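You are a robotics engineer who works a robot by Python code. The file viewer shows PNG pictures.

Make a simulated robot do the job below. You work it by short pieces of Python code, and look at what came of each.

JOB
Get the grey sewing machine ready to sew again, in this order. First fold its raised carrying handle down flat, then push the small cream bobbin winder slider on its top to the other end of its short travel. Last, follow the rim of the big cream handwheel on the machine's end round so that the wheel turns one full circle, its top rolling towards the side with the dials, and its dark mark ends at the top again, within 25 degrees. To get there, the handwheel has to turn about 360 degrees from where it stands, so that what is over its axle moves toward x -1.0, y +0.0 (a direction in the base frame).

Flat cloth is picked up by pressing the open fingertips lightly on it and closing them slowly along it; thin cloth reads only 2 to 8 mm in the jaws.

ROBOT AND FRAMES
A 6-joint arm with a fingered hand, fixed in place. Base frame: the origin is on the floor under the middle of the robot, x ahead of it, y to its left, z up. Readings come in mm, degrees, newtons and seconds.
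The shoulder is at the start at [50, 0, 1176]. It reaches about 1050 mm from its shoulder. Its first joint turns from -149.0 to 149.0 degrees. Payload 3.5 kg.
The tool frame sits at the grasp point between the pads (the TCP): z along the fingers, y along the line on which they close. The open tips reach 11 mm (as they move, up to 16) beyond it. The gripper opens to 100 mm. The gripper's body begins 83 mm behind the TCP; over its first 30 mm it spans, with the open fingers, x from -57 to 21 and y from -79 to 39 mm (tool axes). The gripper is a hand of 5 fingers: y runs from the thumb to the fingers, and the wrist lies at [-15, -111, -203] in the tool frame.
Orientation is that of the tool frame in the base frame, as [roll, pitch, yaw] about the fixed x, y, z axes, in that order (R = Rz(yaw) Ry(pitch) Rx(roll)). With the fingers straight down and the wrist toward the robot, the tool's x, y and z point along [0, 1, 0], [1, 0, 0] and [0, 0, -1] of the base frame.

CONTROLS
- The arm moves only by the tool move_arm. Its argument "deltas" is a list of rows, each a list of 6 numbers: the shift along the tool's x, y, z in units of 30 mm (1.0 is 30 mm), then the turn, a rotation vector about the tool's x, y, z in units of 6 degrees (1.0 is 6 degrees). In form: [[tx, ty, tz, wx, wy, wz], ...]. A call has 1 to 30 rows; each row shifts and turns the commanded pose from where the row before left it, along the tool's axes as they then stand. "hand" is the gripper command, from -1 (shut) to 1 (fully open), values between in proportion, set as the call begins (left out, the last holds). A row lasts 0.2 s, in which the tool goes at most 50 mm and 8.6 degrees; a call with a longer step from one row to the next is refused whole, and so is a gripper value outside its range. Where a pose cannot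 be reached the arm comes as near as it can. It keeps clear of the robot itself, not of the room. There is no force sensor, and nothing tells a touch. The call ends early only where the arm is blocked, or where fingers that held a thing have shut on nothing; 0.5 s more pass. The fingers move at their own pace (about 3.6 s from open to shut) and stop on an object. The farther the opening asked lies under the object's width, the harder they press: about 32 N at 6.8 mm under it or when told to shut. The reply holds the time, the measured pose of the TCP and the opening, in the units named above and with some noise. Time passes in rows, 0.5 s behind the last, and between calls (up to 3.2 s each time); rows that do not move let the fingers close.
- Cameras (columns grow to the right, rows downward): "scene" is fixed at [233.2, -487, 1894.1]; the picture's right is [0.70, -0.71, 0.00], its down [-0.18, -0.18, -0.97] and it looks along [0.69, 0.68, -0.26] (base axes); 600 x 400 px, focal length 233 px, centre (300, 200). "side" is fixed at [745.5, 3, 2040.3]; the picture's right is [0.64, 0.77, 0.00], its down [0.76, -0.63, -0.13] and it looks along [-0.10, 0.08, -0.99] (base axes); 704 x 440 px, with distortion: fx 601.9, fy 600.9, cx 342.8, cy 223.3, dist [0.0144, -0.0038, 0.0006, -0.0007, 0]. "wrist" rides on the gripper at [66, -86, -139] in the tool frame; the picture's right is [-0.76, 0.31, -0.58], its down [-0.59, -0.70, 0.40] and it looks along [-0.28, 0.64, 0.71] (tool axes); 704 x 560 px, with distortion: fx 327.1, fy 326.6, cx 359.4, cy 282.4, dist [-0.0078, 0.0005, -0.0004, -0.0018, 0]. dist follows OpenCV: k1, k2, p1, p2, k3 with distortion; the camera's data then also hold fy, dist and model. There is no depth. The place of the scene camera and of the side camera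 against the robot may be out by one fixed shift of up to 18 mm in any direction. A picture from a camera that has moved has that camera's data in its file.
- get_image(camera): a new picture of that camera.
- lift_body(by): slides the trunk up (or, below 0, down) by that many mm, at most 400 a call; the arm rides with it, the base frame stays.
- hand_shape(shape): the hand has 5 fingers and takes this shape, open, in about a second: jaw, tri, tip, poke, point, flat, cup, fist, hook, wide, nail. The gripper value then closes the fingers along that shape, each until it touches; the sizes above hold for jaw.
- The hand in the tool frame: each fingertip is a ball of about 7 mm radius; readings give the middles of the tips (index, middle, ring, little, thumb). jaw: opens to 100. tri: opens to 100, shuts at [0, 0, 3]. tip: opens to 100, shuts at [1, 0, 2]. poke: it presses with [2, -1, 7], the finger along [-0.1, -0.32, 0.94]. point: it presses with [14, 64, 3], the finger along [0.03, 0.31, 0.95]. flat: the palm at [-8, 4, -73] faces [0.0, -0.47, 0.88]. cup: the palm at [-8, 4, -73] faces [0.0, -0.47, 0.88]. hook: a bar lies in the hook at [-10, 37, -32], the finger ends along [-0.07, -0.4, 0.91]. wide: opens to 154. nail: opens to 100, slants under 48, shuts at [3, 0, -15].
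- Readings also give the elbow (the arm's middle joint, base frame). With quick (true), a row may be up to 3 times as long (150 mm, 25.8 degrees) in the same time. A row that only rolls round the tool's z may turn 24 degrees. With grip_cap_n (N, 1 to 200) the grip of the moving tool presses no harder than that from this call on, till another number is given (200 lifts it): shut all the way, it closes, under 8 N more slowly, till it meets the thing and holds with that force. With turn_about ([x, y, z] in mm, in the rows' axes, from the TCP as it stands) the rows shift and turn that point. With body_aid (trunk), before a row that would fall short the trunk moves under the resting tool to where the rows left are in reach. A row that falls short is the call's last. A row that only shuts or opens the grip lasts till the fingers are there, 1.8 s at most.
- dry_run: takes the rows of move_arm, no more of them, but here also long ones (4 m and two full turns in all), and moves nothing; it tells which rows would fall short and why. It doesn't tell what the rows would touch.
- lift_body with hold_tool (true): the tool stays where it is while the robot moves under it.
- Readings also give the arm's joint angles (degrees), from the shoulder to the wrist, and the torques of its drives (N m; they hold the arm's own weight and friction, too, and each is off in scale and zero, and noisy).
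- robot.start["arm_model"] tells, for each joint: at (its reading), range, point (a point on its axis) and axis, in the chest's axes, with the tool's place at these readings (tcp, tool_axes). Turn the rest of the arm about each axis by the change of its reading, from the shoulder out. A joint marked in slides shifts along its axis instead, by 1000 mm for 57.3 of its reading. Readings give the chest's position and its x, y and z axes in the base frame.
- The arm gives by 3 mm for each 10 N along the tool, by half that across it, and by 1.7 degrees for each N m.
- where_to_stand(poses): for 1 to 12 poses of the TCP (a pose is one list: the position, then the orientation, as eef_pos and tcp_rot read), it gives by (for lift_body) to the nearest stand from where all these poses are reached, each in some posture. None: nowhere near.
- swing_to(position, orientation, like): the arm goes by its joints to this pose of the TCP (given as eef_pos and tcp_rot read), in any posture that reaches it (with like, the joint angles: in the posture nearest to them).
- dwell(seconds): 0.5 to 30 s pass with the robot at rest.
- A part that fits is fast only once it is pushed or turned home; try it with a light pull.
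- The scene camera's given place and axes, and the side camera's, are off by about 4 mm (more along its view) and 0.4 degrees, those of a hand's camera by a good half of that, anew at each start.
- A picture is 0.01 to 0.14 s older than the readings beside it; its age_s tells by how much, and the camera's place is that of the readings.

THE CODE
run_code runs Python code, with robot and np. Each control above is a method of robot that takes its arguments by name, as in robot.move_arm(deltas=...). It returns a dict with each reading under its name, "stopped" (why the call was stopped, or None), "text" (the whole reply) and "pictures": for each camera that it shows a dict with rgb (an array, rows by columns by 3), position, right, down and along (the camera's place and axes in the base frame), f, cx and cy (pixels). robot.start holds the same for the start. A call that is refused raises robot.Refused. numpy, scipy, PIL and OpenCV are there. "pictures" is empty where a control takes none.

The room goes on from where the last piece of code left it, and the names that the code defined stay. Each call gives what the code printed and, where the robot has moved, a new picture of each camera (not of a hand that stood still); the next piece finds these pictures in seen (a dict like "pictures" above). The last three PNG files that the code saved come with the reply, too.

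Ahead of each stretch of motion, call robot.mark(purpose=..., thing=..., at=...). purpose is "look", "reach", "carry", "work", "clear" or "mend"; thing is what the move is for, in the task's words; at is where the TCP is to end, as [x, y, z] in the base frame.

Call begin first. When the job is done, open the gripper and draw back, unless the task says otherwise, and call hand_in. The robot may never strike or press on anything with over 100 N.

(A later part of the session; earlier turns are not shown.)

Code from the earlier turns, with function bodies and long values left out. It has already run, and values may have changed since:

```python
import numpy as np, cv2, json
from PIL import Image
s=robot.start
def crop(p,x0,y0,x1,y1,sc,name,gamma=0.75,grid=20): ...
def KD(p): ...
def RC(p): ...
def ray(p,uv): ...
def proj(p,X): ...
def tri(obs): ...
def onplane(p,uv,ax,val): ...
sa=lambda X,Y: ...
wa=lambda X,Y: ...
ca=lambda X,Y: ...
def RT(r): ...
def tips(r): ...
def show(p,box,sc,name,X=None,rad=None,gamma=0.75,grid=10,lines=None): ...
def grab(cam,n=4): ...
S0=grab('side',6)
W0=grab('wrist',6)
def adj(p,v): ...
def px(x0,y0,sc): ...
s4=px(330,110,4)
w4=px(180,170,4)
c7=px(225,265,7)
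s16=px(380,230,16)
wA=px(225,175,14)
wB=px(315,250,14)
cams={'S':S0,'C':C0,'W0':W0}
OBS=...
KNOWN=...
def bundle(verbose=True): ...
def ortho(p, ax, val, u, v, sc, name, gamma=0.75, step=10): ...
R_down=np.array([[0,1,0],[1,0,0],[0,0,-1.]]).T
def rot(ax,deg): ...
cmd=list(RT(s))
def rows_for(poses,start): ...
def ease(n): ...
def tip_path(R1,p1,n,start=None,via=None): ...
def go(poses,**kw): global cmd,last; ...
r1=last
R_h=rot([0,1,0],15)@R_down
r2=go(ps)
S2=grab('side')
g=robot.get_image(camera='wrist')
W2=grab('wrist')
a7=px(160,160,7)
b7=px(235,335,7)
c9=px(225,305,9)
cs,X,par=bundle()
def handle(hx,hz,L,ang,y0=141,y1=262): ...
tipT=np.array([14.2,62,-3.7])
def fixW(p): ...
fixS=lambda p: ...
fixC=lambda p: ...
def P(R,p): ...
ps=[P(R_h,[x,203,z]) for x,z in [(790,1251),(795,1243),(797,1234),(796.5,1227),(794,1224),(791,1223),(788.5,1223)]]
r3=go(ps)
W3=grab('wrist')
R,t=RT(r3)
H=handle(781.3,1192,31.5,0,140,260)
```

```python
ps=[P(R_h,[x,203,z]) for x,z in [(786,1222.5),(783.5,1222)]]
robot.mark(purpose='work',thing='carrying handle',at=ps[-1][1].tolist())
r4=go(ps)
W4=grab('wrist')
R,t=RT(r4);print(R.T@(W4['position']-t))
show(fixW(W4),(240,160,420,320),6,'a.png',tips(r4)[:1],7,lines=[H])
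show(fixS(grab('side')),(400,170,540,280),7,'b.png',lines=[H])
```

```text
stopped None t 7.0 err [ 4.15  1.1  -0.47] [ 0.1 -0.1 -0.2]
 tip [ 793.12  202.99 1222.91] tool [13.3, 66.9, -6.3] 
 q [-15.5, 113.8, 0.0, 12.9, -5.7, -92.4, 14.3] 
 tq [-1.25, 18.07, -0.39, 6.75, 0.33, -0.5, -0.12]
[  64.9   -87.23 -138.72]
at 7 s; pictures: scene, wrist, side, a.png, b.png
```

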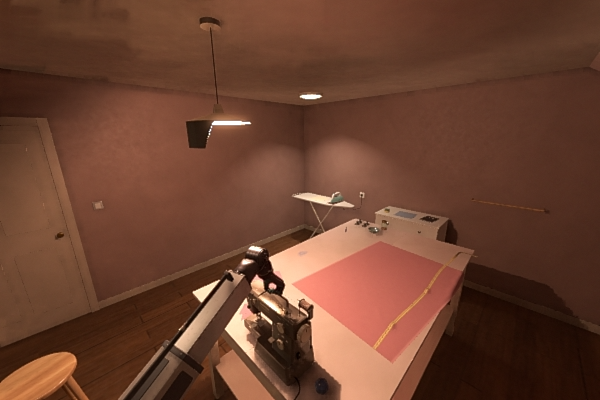

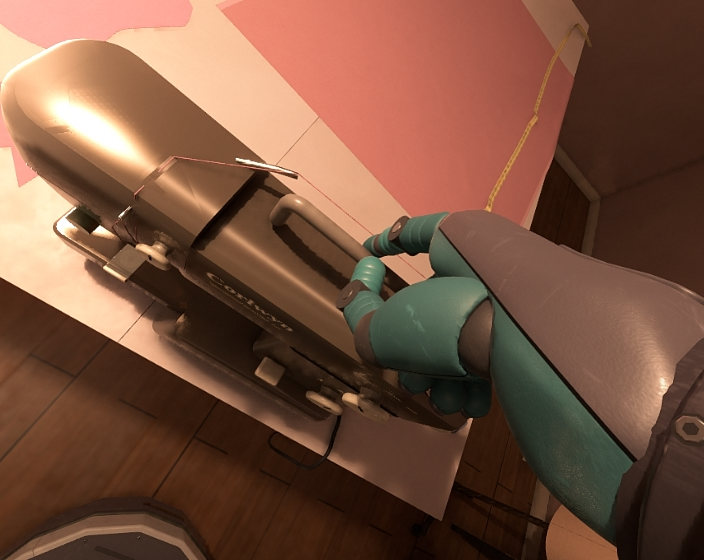

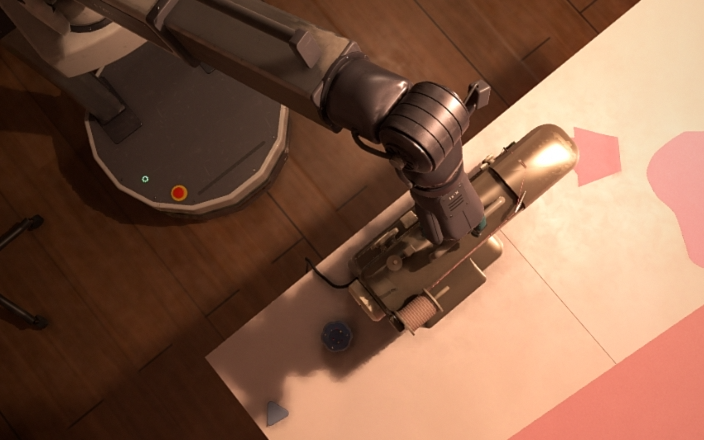

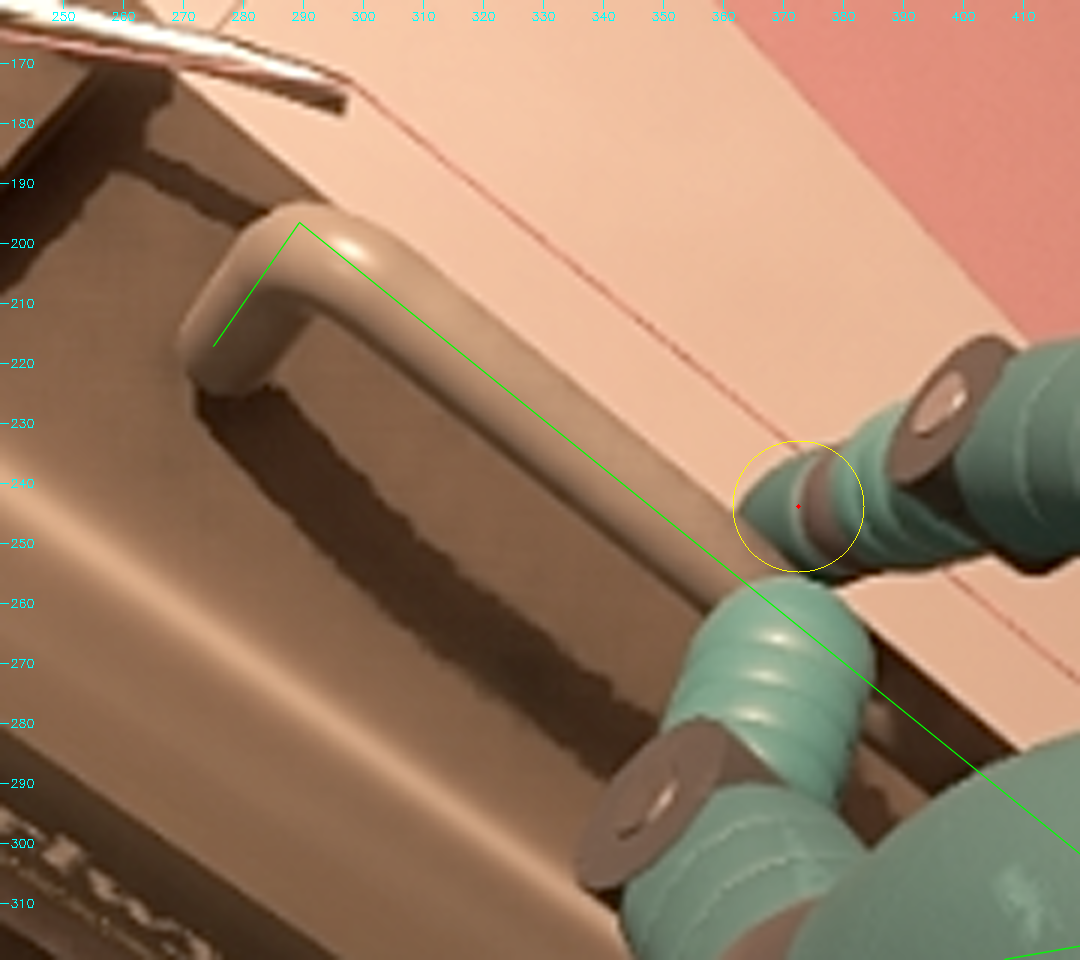

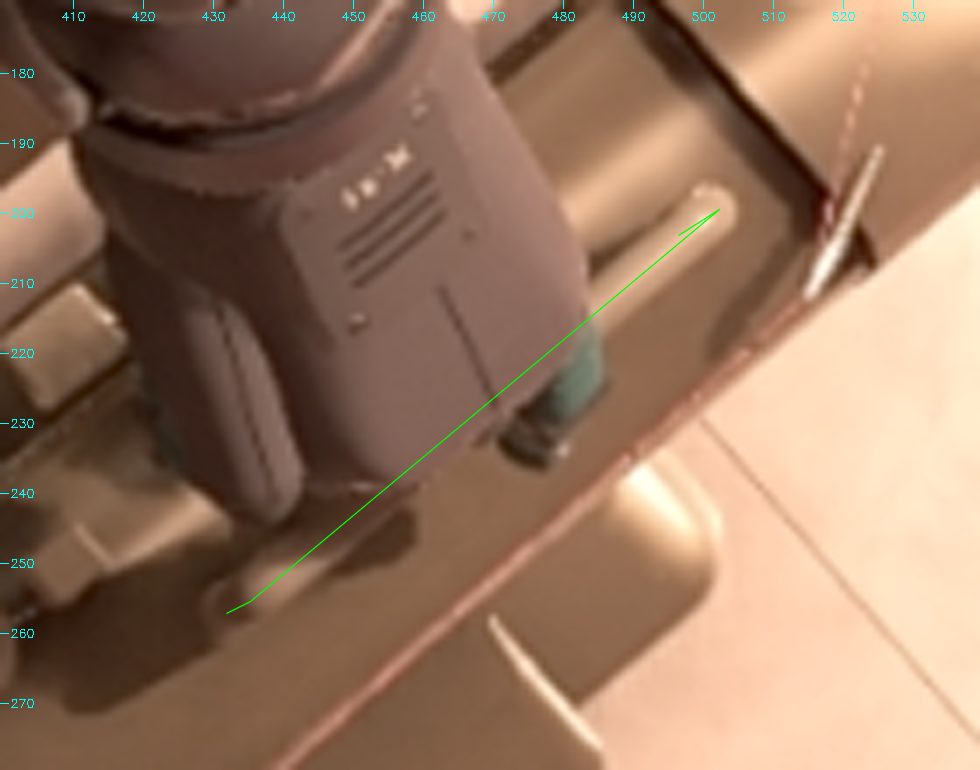

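```python
S4=grab('side',6)
def prof(p,z,y0,y1,x0,x1):
    im=ortho(fixS(p),2,z,(1,y1,y0),(0,x0,x1),4,None,1,0).astype(float).mean((1,2)); return im
import matplotlib; matplotlib.use('Agg'); import matplotlib.pyplot as plt
xs=np.arange(765,815,.25)
plt.figure(figsize=(10,5))
for n,p in(('0',S0),('2',S2),('4',S4)): plt.plot(xs,prof(p,1223,240,256,765,815),label=n)
plt.legend();plt.grid();plt.savefig('a.png')
```

```text
Traceback (most recent call last):
  File "code12", line 5, in <module>
    import matplotlib; matplotlib.use('Agg'); import matplotlib.pyplot as plt
    ^^^^^^^^^^^^^^^^^
ModuleNotFoundError: No module named 'matplotlib'
at 7 s; pictures: none, as the robot has not moved
```

```python
xs=np.arange(765,815,.25)
for n,p in(('0',S0),('2',S2),('4',S4)):
    f=prof(p,1223,240,256,765,815); d=np.gradient(f)
    out=[]
    for lo,hi,sg in((773,779,1),(783,789,-1),(805,814,1)):
        m=(xs>lo)&(xs<hi); w=np.clip(sg*d[m],0,None)**2; out.append((xs[m]@w)/w.sum())
    print(n,np.round(out,2),f[20:110:4].round())
```

```text
0 [776.74 785.37 808.59] [126. 119. 112. 103.  89.  77.  93. 122. 142. 155. 171. 189. 177. 154. 143. 127.  99.  83.  83.  84.  84.  83.  83.]
2 [776.93 785.35 808.59] [123. 118. 113. 107.  96.  85.  95. 121. 142. 155. 172. 190. 178. 154. 143. 127.  99.  83.  83.  84.  84.  84.  83.]
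4 [776.78 785.34 808.55] [126. 118. 111. 103.  88.  76.  91. 120. 139. 153. 170. 189. 176. 153. 142. 126.  99.  83.  83.  84.  84.  83.  82.]
at 7 s; pictures: none, as the robot has not moved
```

```python
cmd[1]=cmd[1]+np.array([3.0,0.5,-0.7])
Rth=lambda th:rot([0,1,0],th)@R_down
def arc(phi,L=31,gap=12):
    f=np.radians(phi); return [781.3+L*np.sin(f)-gap*np.cos(f),203,1192+L*np.cos(f)+gap*np.sin(f)]
way=[(795,1227,15),(795,1237,14),(786,1243,12.5),(773,1242,11),(764,1235,9.5),(762.5,1227,8.5),(765,1223.5,8)]
ps=[P(Rth(th),[x,203,z]) for x,z,th in way]+[P(Rth(8),arc(a)) for a in(0,8,16)]
robot.mark(purpose='work',thing='carrying handle',at=ps[-1][1].tolist())
r5=go(ps)
W5=grab('wrist')
show(fixW(W5),(240,140,420,300),6,'a.png',tips(r5)[:1],7,lines=[H])
show(fixS(grab('side')),(400,170,540,280),7,'b.png',lines=[H])
```

```text
stopped None t 9.5 err [-2.3  -1.1   0.43] [ 0.2 -0.  -0.1]
 tip [ 775.02  202.01 1224.82] tool [14.4, 61.1, -2.8] 
 q [-16.3, 114.0, 0.0, 10.6, -7.7, -86.1, 15.1] 
 tq [-0.15, 17.11, -0.21, 12.22, -0.12, 1.09, 0.13]
at 10 s; pictures: scene, wrist, side, a.png, b.png
```

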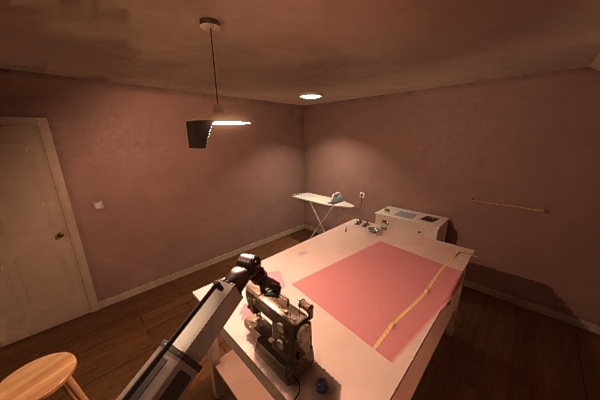

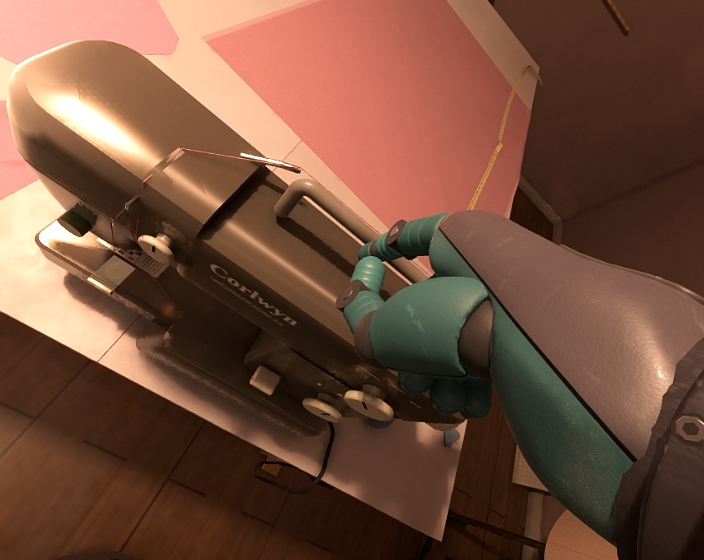

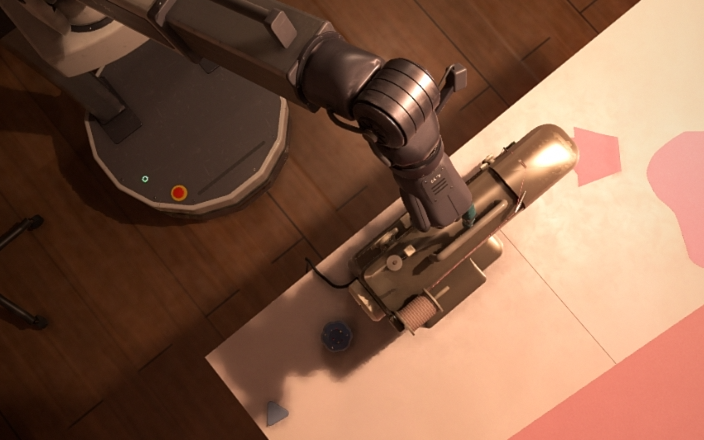

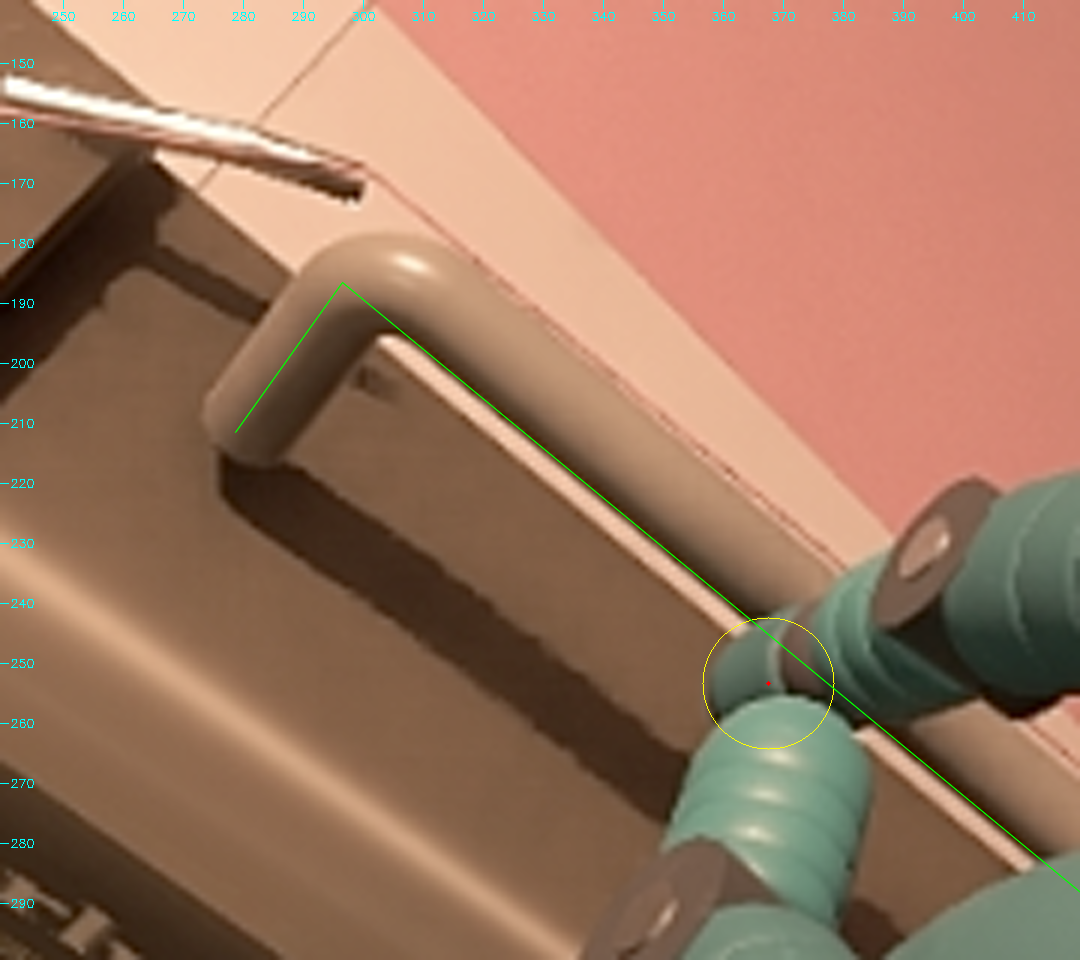

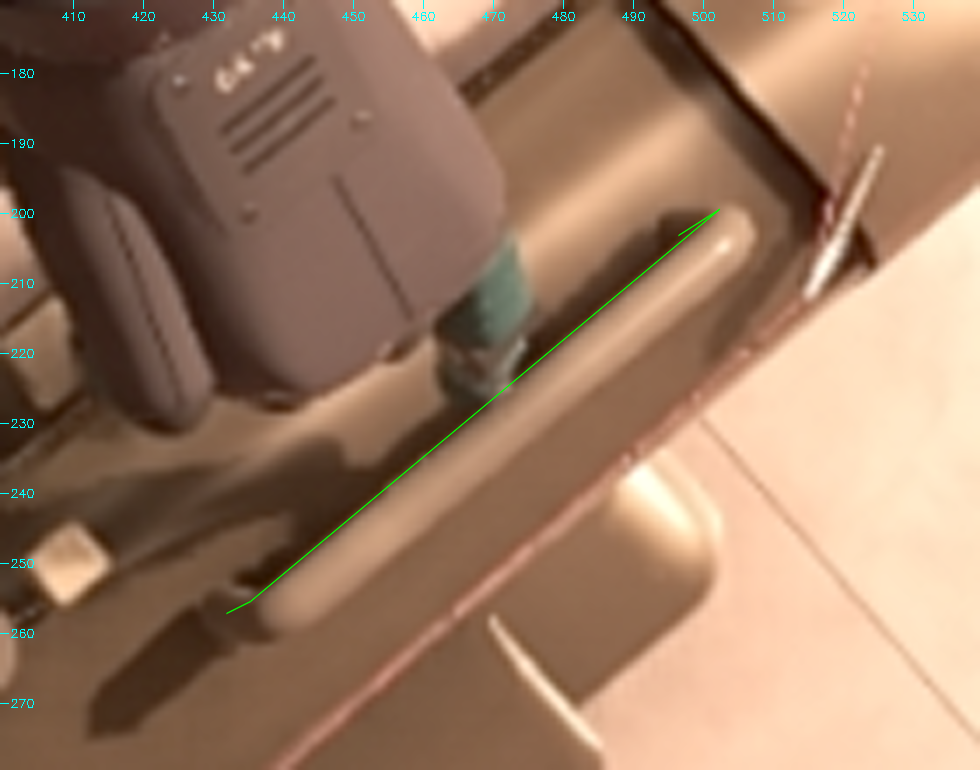

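```python
cmd[1]=cmd[1]+np.array([-1.8,-0.8,0.3])
ps=[P(Rth(8),arc(a,31)) for a in(24,34,45,56,66,75,82,87,90)]
robot.mark(purpose='work',thing='carrying handle',at=ps[-1][1].tolist())
r6=go(ps)
W6=grab('wrist');S6=grab('side');C6=grab('scene')
H9=handle(781.3,1192,31.5,90,140,260)
show(fixW(W6),(240,140,420,300),6,'a.png',tips(r6)[:1],7,lines=[H9])
show(fixS(S6),(400,170,540,290),7,'b.png',lines=[H9])
show(fixC(C6),(250,270,320,330),14,'c.png',lines=[H9])
```

```text
stopped None t 12.0 err [ 0.41 -0.3   1.74] [ 0.2 -0.1 -0.1]
 tip [ 814.39  203.01 1205.36] tool [14.6, 63.7, -3.4] 
 q [-15.5, 111.3, 0.0, 12.0, -7.4, -83.2, 14.8] 
 tq [0.3, 17.36, -0.18, 8.99, -0.09, 0.58, 0.01]
at 12 s; pictures: scene, wrist, side, a.png, b.png, c.png
```

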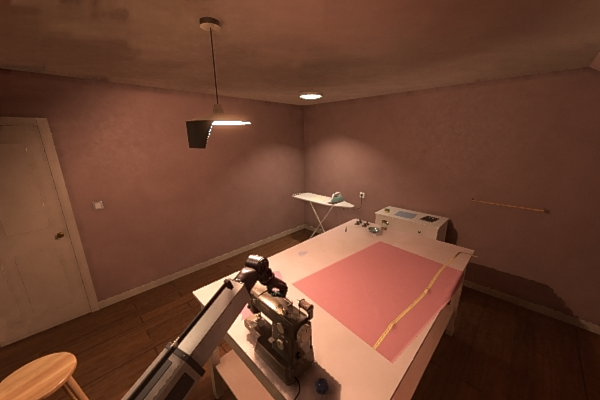

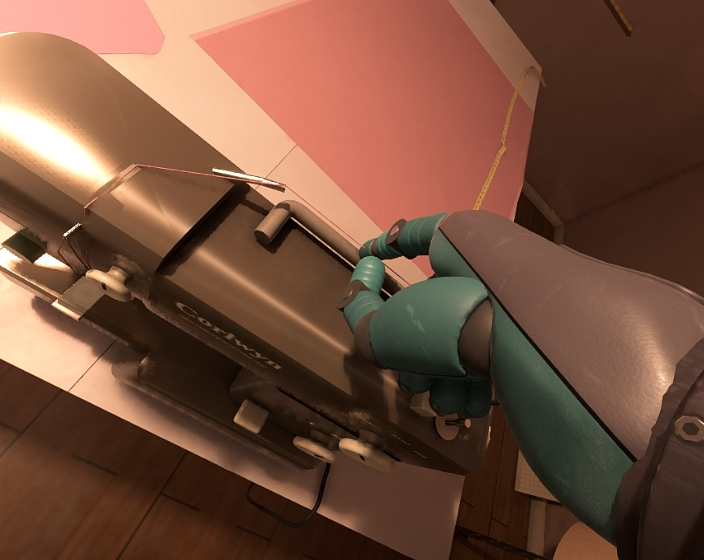

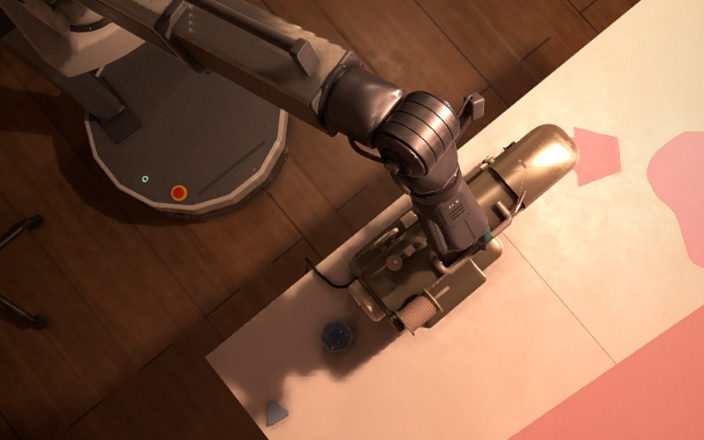

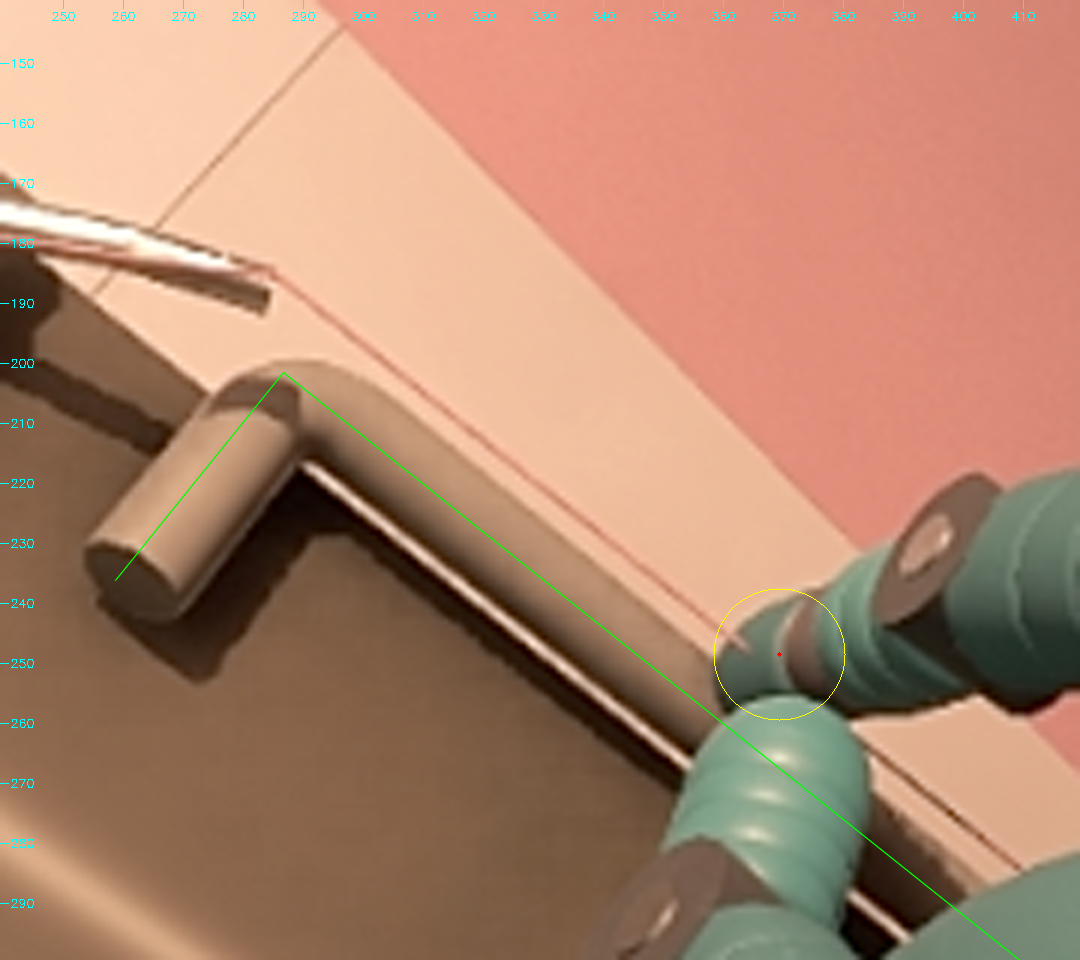

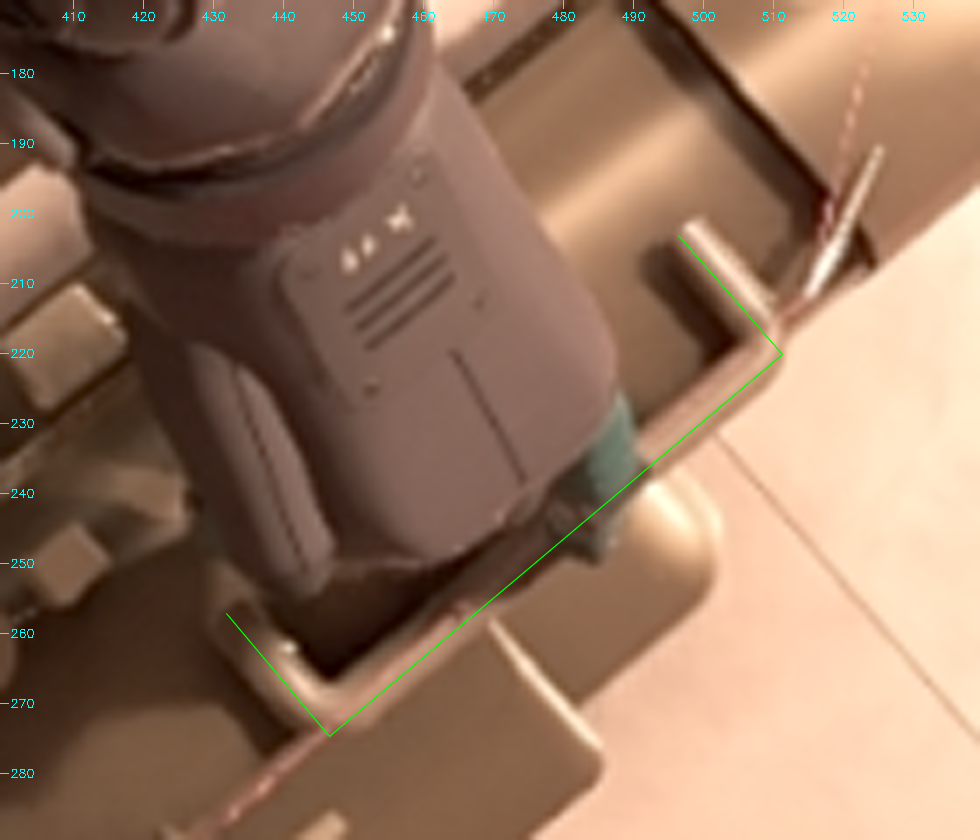

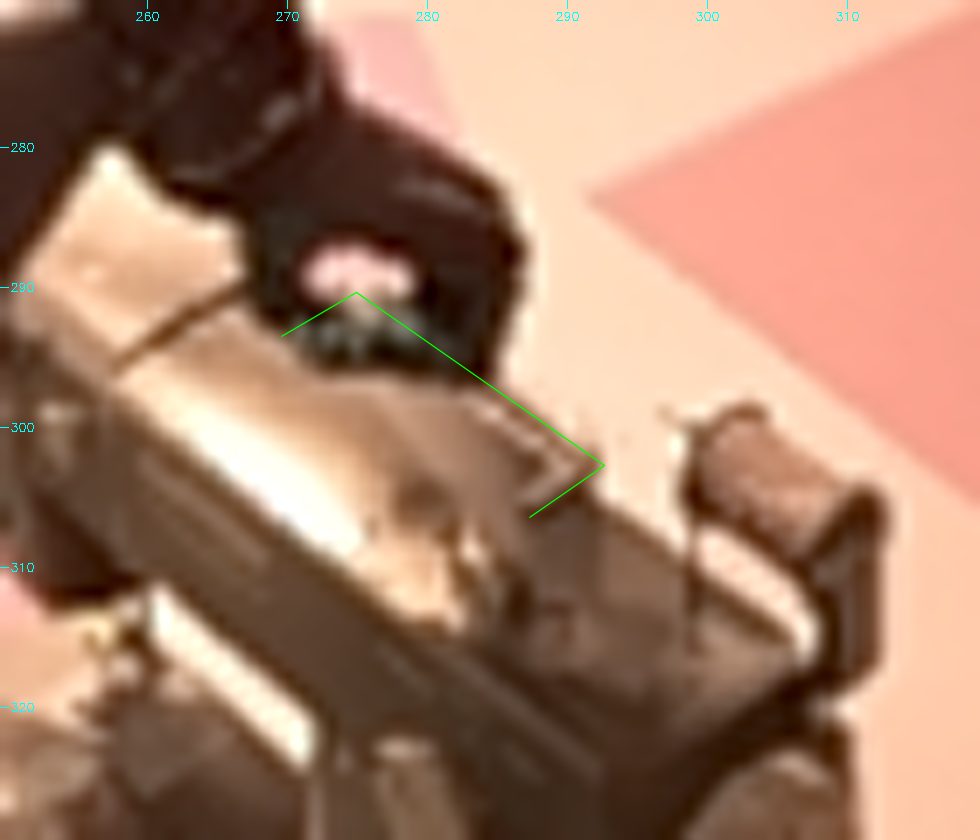

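```python
a6=px(240,140,6);s7=px(400,170,7)
print(tri([(fixW(W6),a6(133,582)),(fixS(S6),s7(683,228))]))
print(tri([(fixW(W6),a6(297,405)),(fixS(S6),s7(768,340))]))
print(tri([(fixW(W6),a6(268,299)),(fixS(S6),OBS['guide2']['S'])]))
show(W6,(395,375,495,455),11,'a.png',gamma=.55)
show(S6,(378,232,428,277),20,'b.png',gamma=.55)
show(S2,(378,232,428,277),20,'c.png',gamma=.55)
```

```text
(array([ 779.87,  258.84, 1196.49]), array([-0.16, -0.44, -1.14,  0.29]))
(array([ 807.89,  257.19, 1195.89]), array([-0.17, -0.41, -0.98,  0.33]))
(array([ 805.26,  264.87, 1209.46]), array([-0.26, -0.55, -1.41,  0.6 ]))
at 12 s; pictures: a.png, b.png, c.png
```

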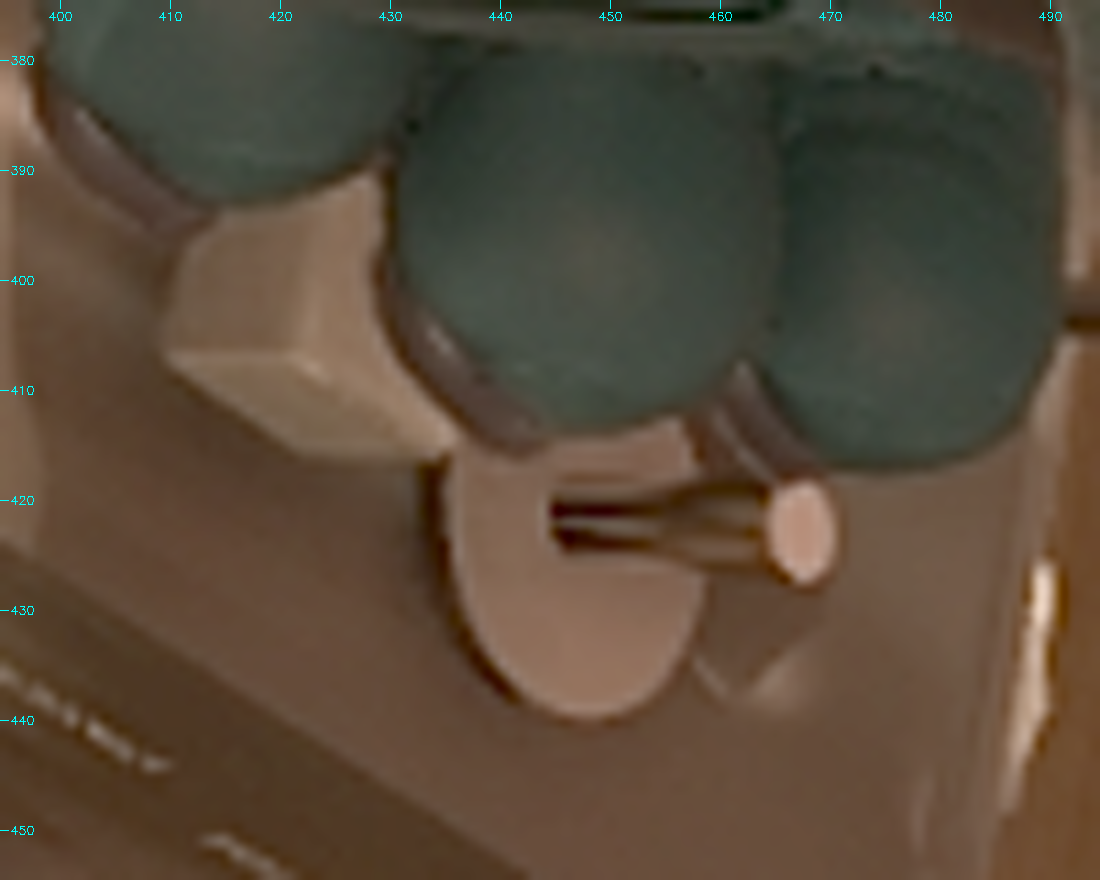

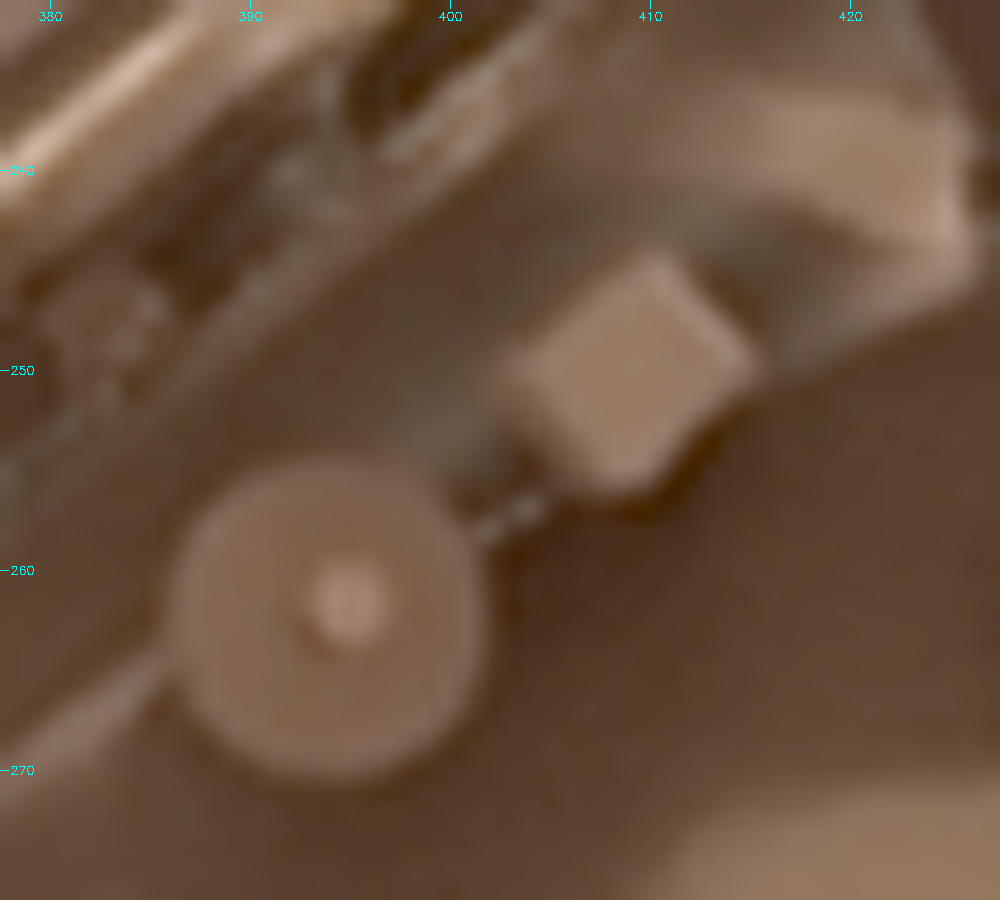

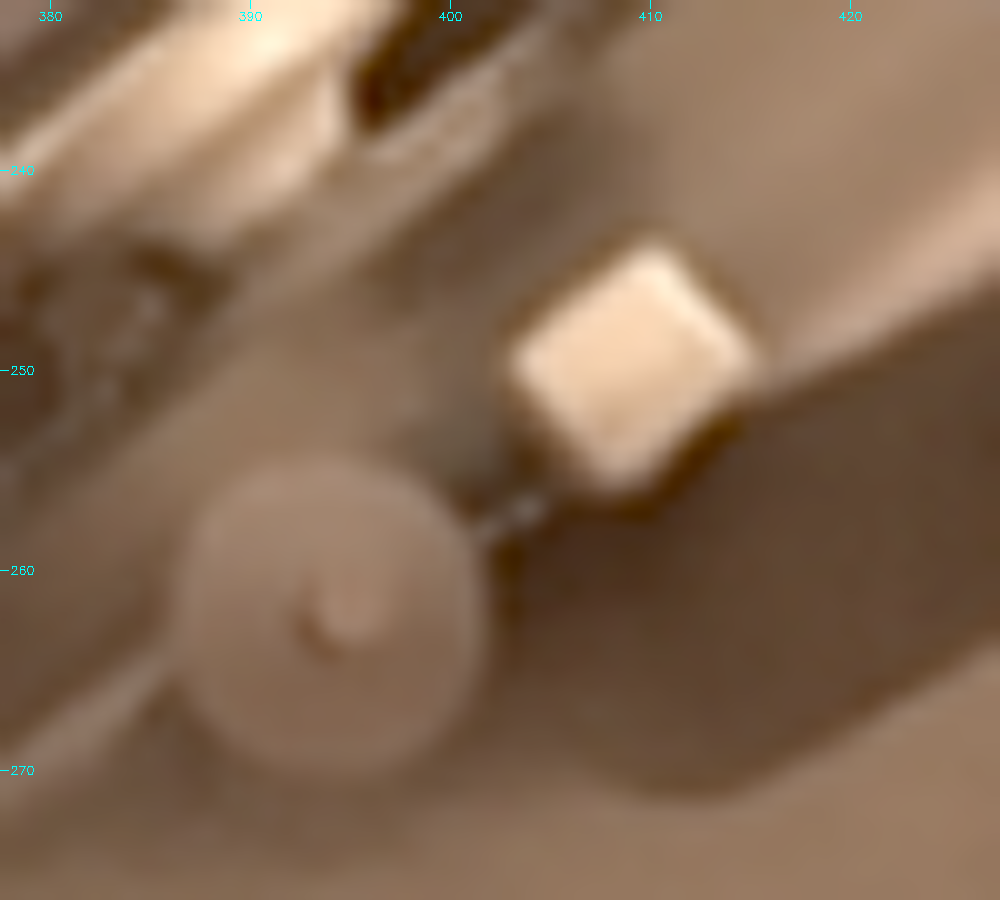

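```python
b11=px(395,375,11)
print('slider foot',onplane(fixW(W6),b11(165,352),1,128),'top',onplane(fixW(W6),b11(310,365),1,128),'spindle',tri([(fixW(W6),b11(803,530)),(fixS(S6),px(378,232,20)(350,603))]))
R_s=Rth(14)
p0=P(Rth(8),[811.3,203,1202.3])
robot.mark(purpose='reach',thing='bobbin winder slider',at=P(R_s,[753.5,141,1198.3])[1].tolist())
ps=[p0]+tip_path(R_s,[753.5,141,1198.3],10,start=p0,via=[[808,203,1238],[753.5,148,1238]])
r7=go(ps)
W7=grab('wrist');S7=grab('side');C7=grab('scene')
def box(c,h):
    c=np.array(c);L=[]
    for z in(-1,1): L.append(np.array([c+np.array(h)*[a,b,z] for a,b in[(-1,-1),(1,-1),(1,1),(-1,1),(-1,-1)]]))
    return L
SL=box([753.4,121.2,1195.7],[6,7,6])
show(fixW(W7),(320,200,440,310),8,'a.png',tips(r7)[:1],7,lines=SL,gamma=.6)
show(fixS(S7),(370,190,530,300),7,'b.png',tips(r7)[:1],7,lines=SL)
show(fixC(C7),(250,275,320,335),14,'c.png',tips(r7)[:1],7,lines=SL)
```

```text
slider foot [ 746.81  128.   1193.25] top [ 746.1  128.  1205.5] spindle (array([ 752.99,   94.44, 1209.09]), array([ 0.01, -0.09, -0.19, -0.11]))
stopped None t 14.7 err [-0.85 -0.3   0.49] [ 0.3 -0.1 -0.1]
 tip [ 752.24  140.35 1198.78] tool [13.9, 61.6, -3.4] 
 q [-10.6, 113.5, 0.0, 9.6, -3.8, -90.9, 9.9] 
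 tq [0.17, 16.71, -0.46, 11.48, 0.03, 0.68, 0.04]
at 15 s; pictures: scene, wrist, side, a.png, b.png, c.png
```

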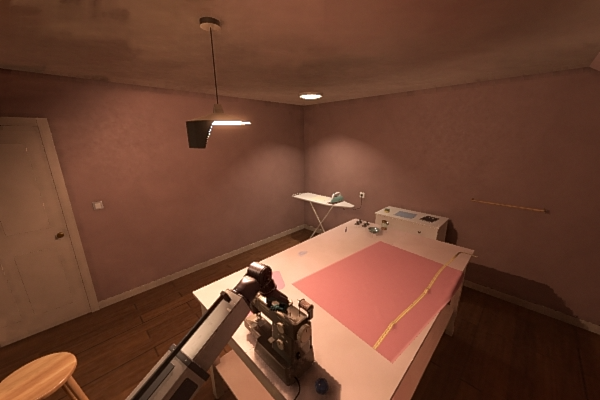

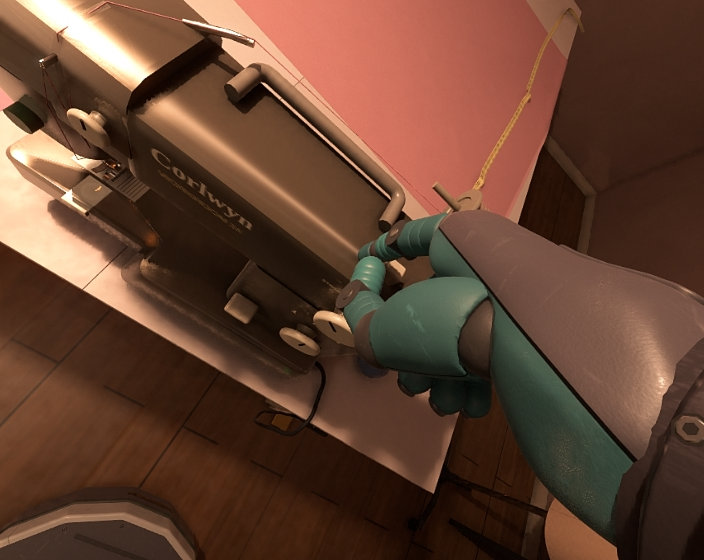

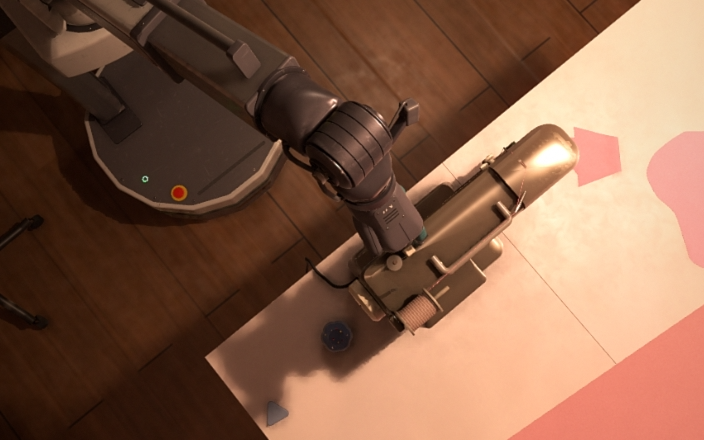

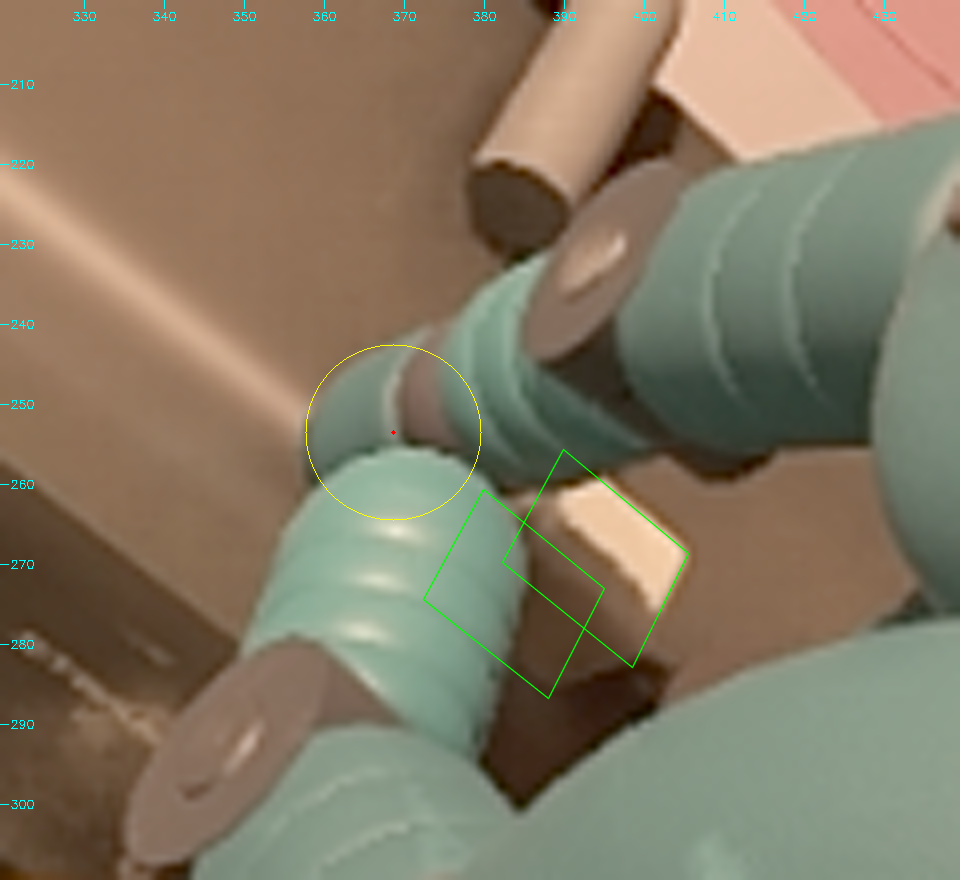

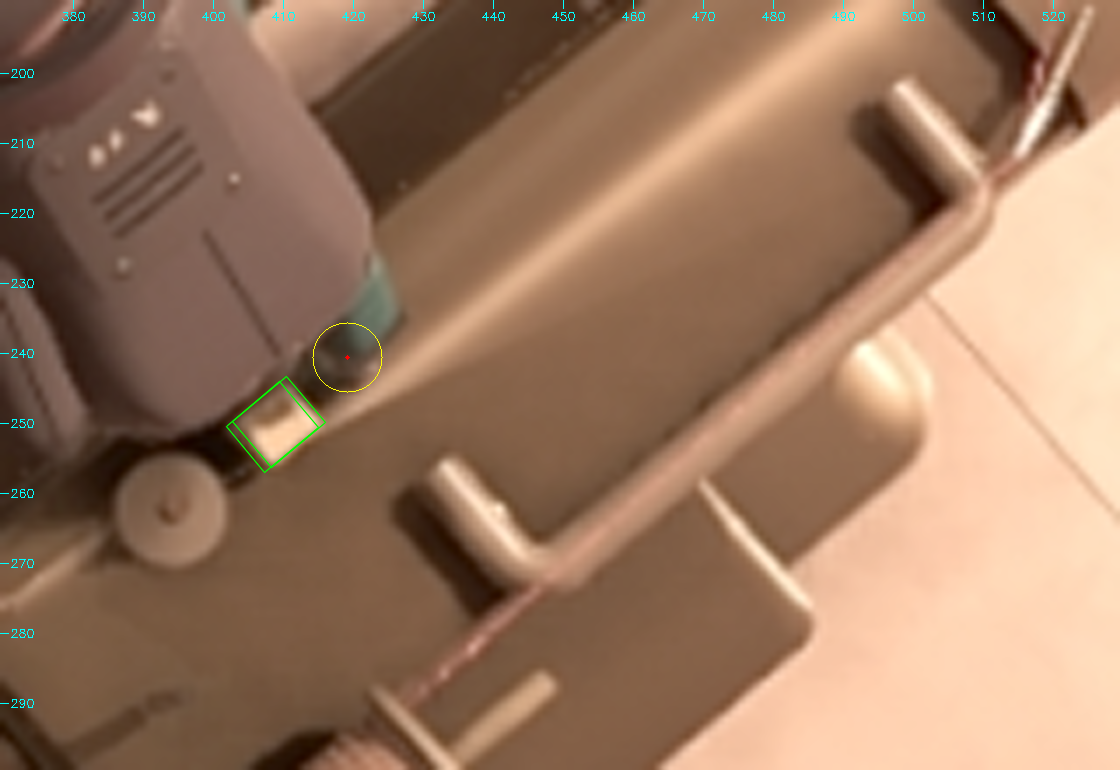

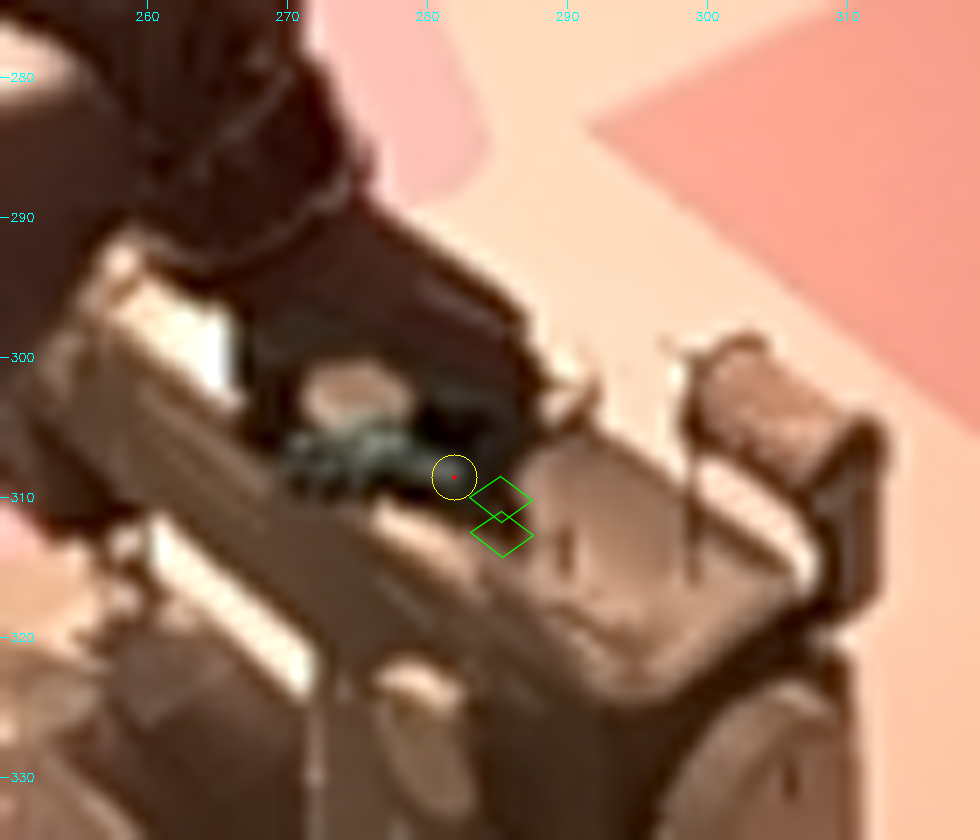

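```python
ps=[P(R_s,[754.2,y,1199]) for y in(138,135,132,129.5)]
robot.mark(purpose='work',thing='bobbin winder slider',at=ps[-1][1].tolist())
r8=go(ps)
def lookslider(r):
    W_=grab('wrist');S_=grab('side')
    show(fixW(W_),(320,200,440,310),8,'a.png',tips(r)[:1],7,lines=SL,gamma=.6)
    a=ortho(fixS(S_),2,1197,(1,150,60),(0,785,735),10,None);b=ortho(fixS(S0),2,1197,(1,150,60),(0,785,735),10,None)
    Image.fromarray(np.vstack([b,a])).save('b.png')
    return W_,S_
W8,S8=lookslider(r8)
```

```text
stopped None t 15.9 err [-1.05  3.1  -0.31] [0.4 0.1 0.4]
 tip [ 752.98  133.8  1198.91] tool [14.9, 61.9, -3.9] 
 q [-9.6, 113.6, 0.0, 9.6, -3.2, -90.9, 8.7] 
 tq [2.78, 17.3, -0.21, 11.65, -0.7, 0.71, 0.05]
at 16 s; pictures: scene, wrist, side, a.png, b.png
```

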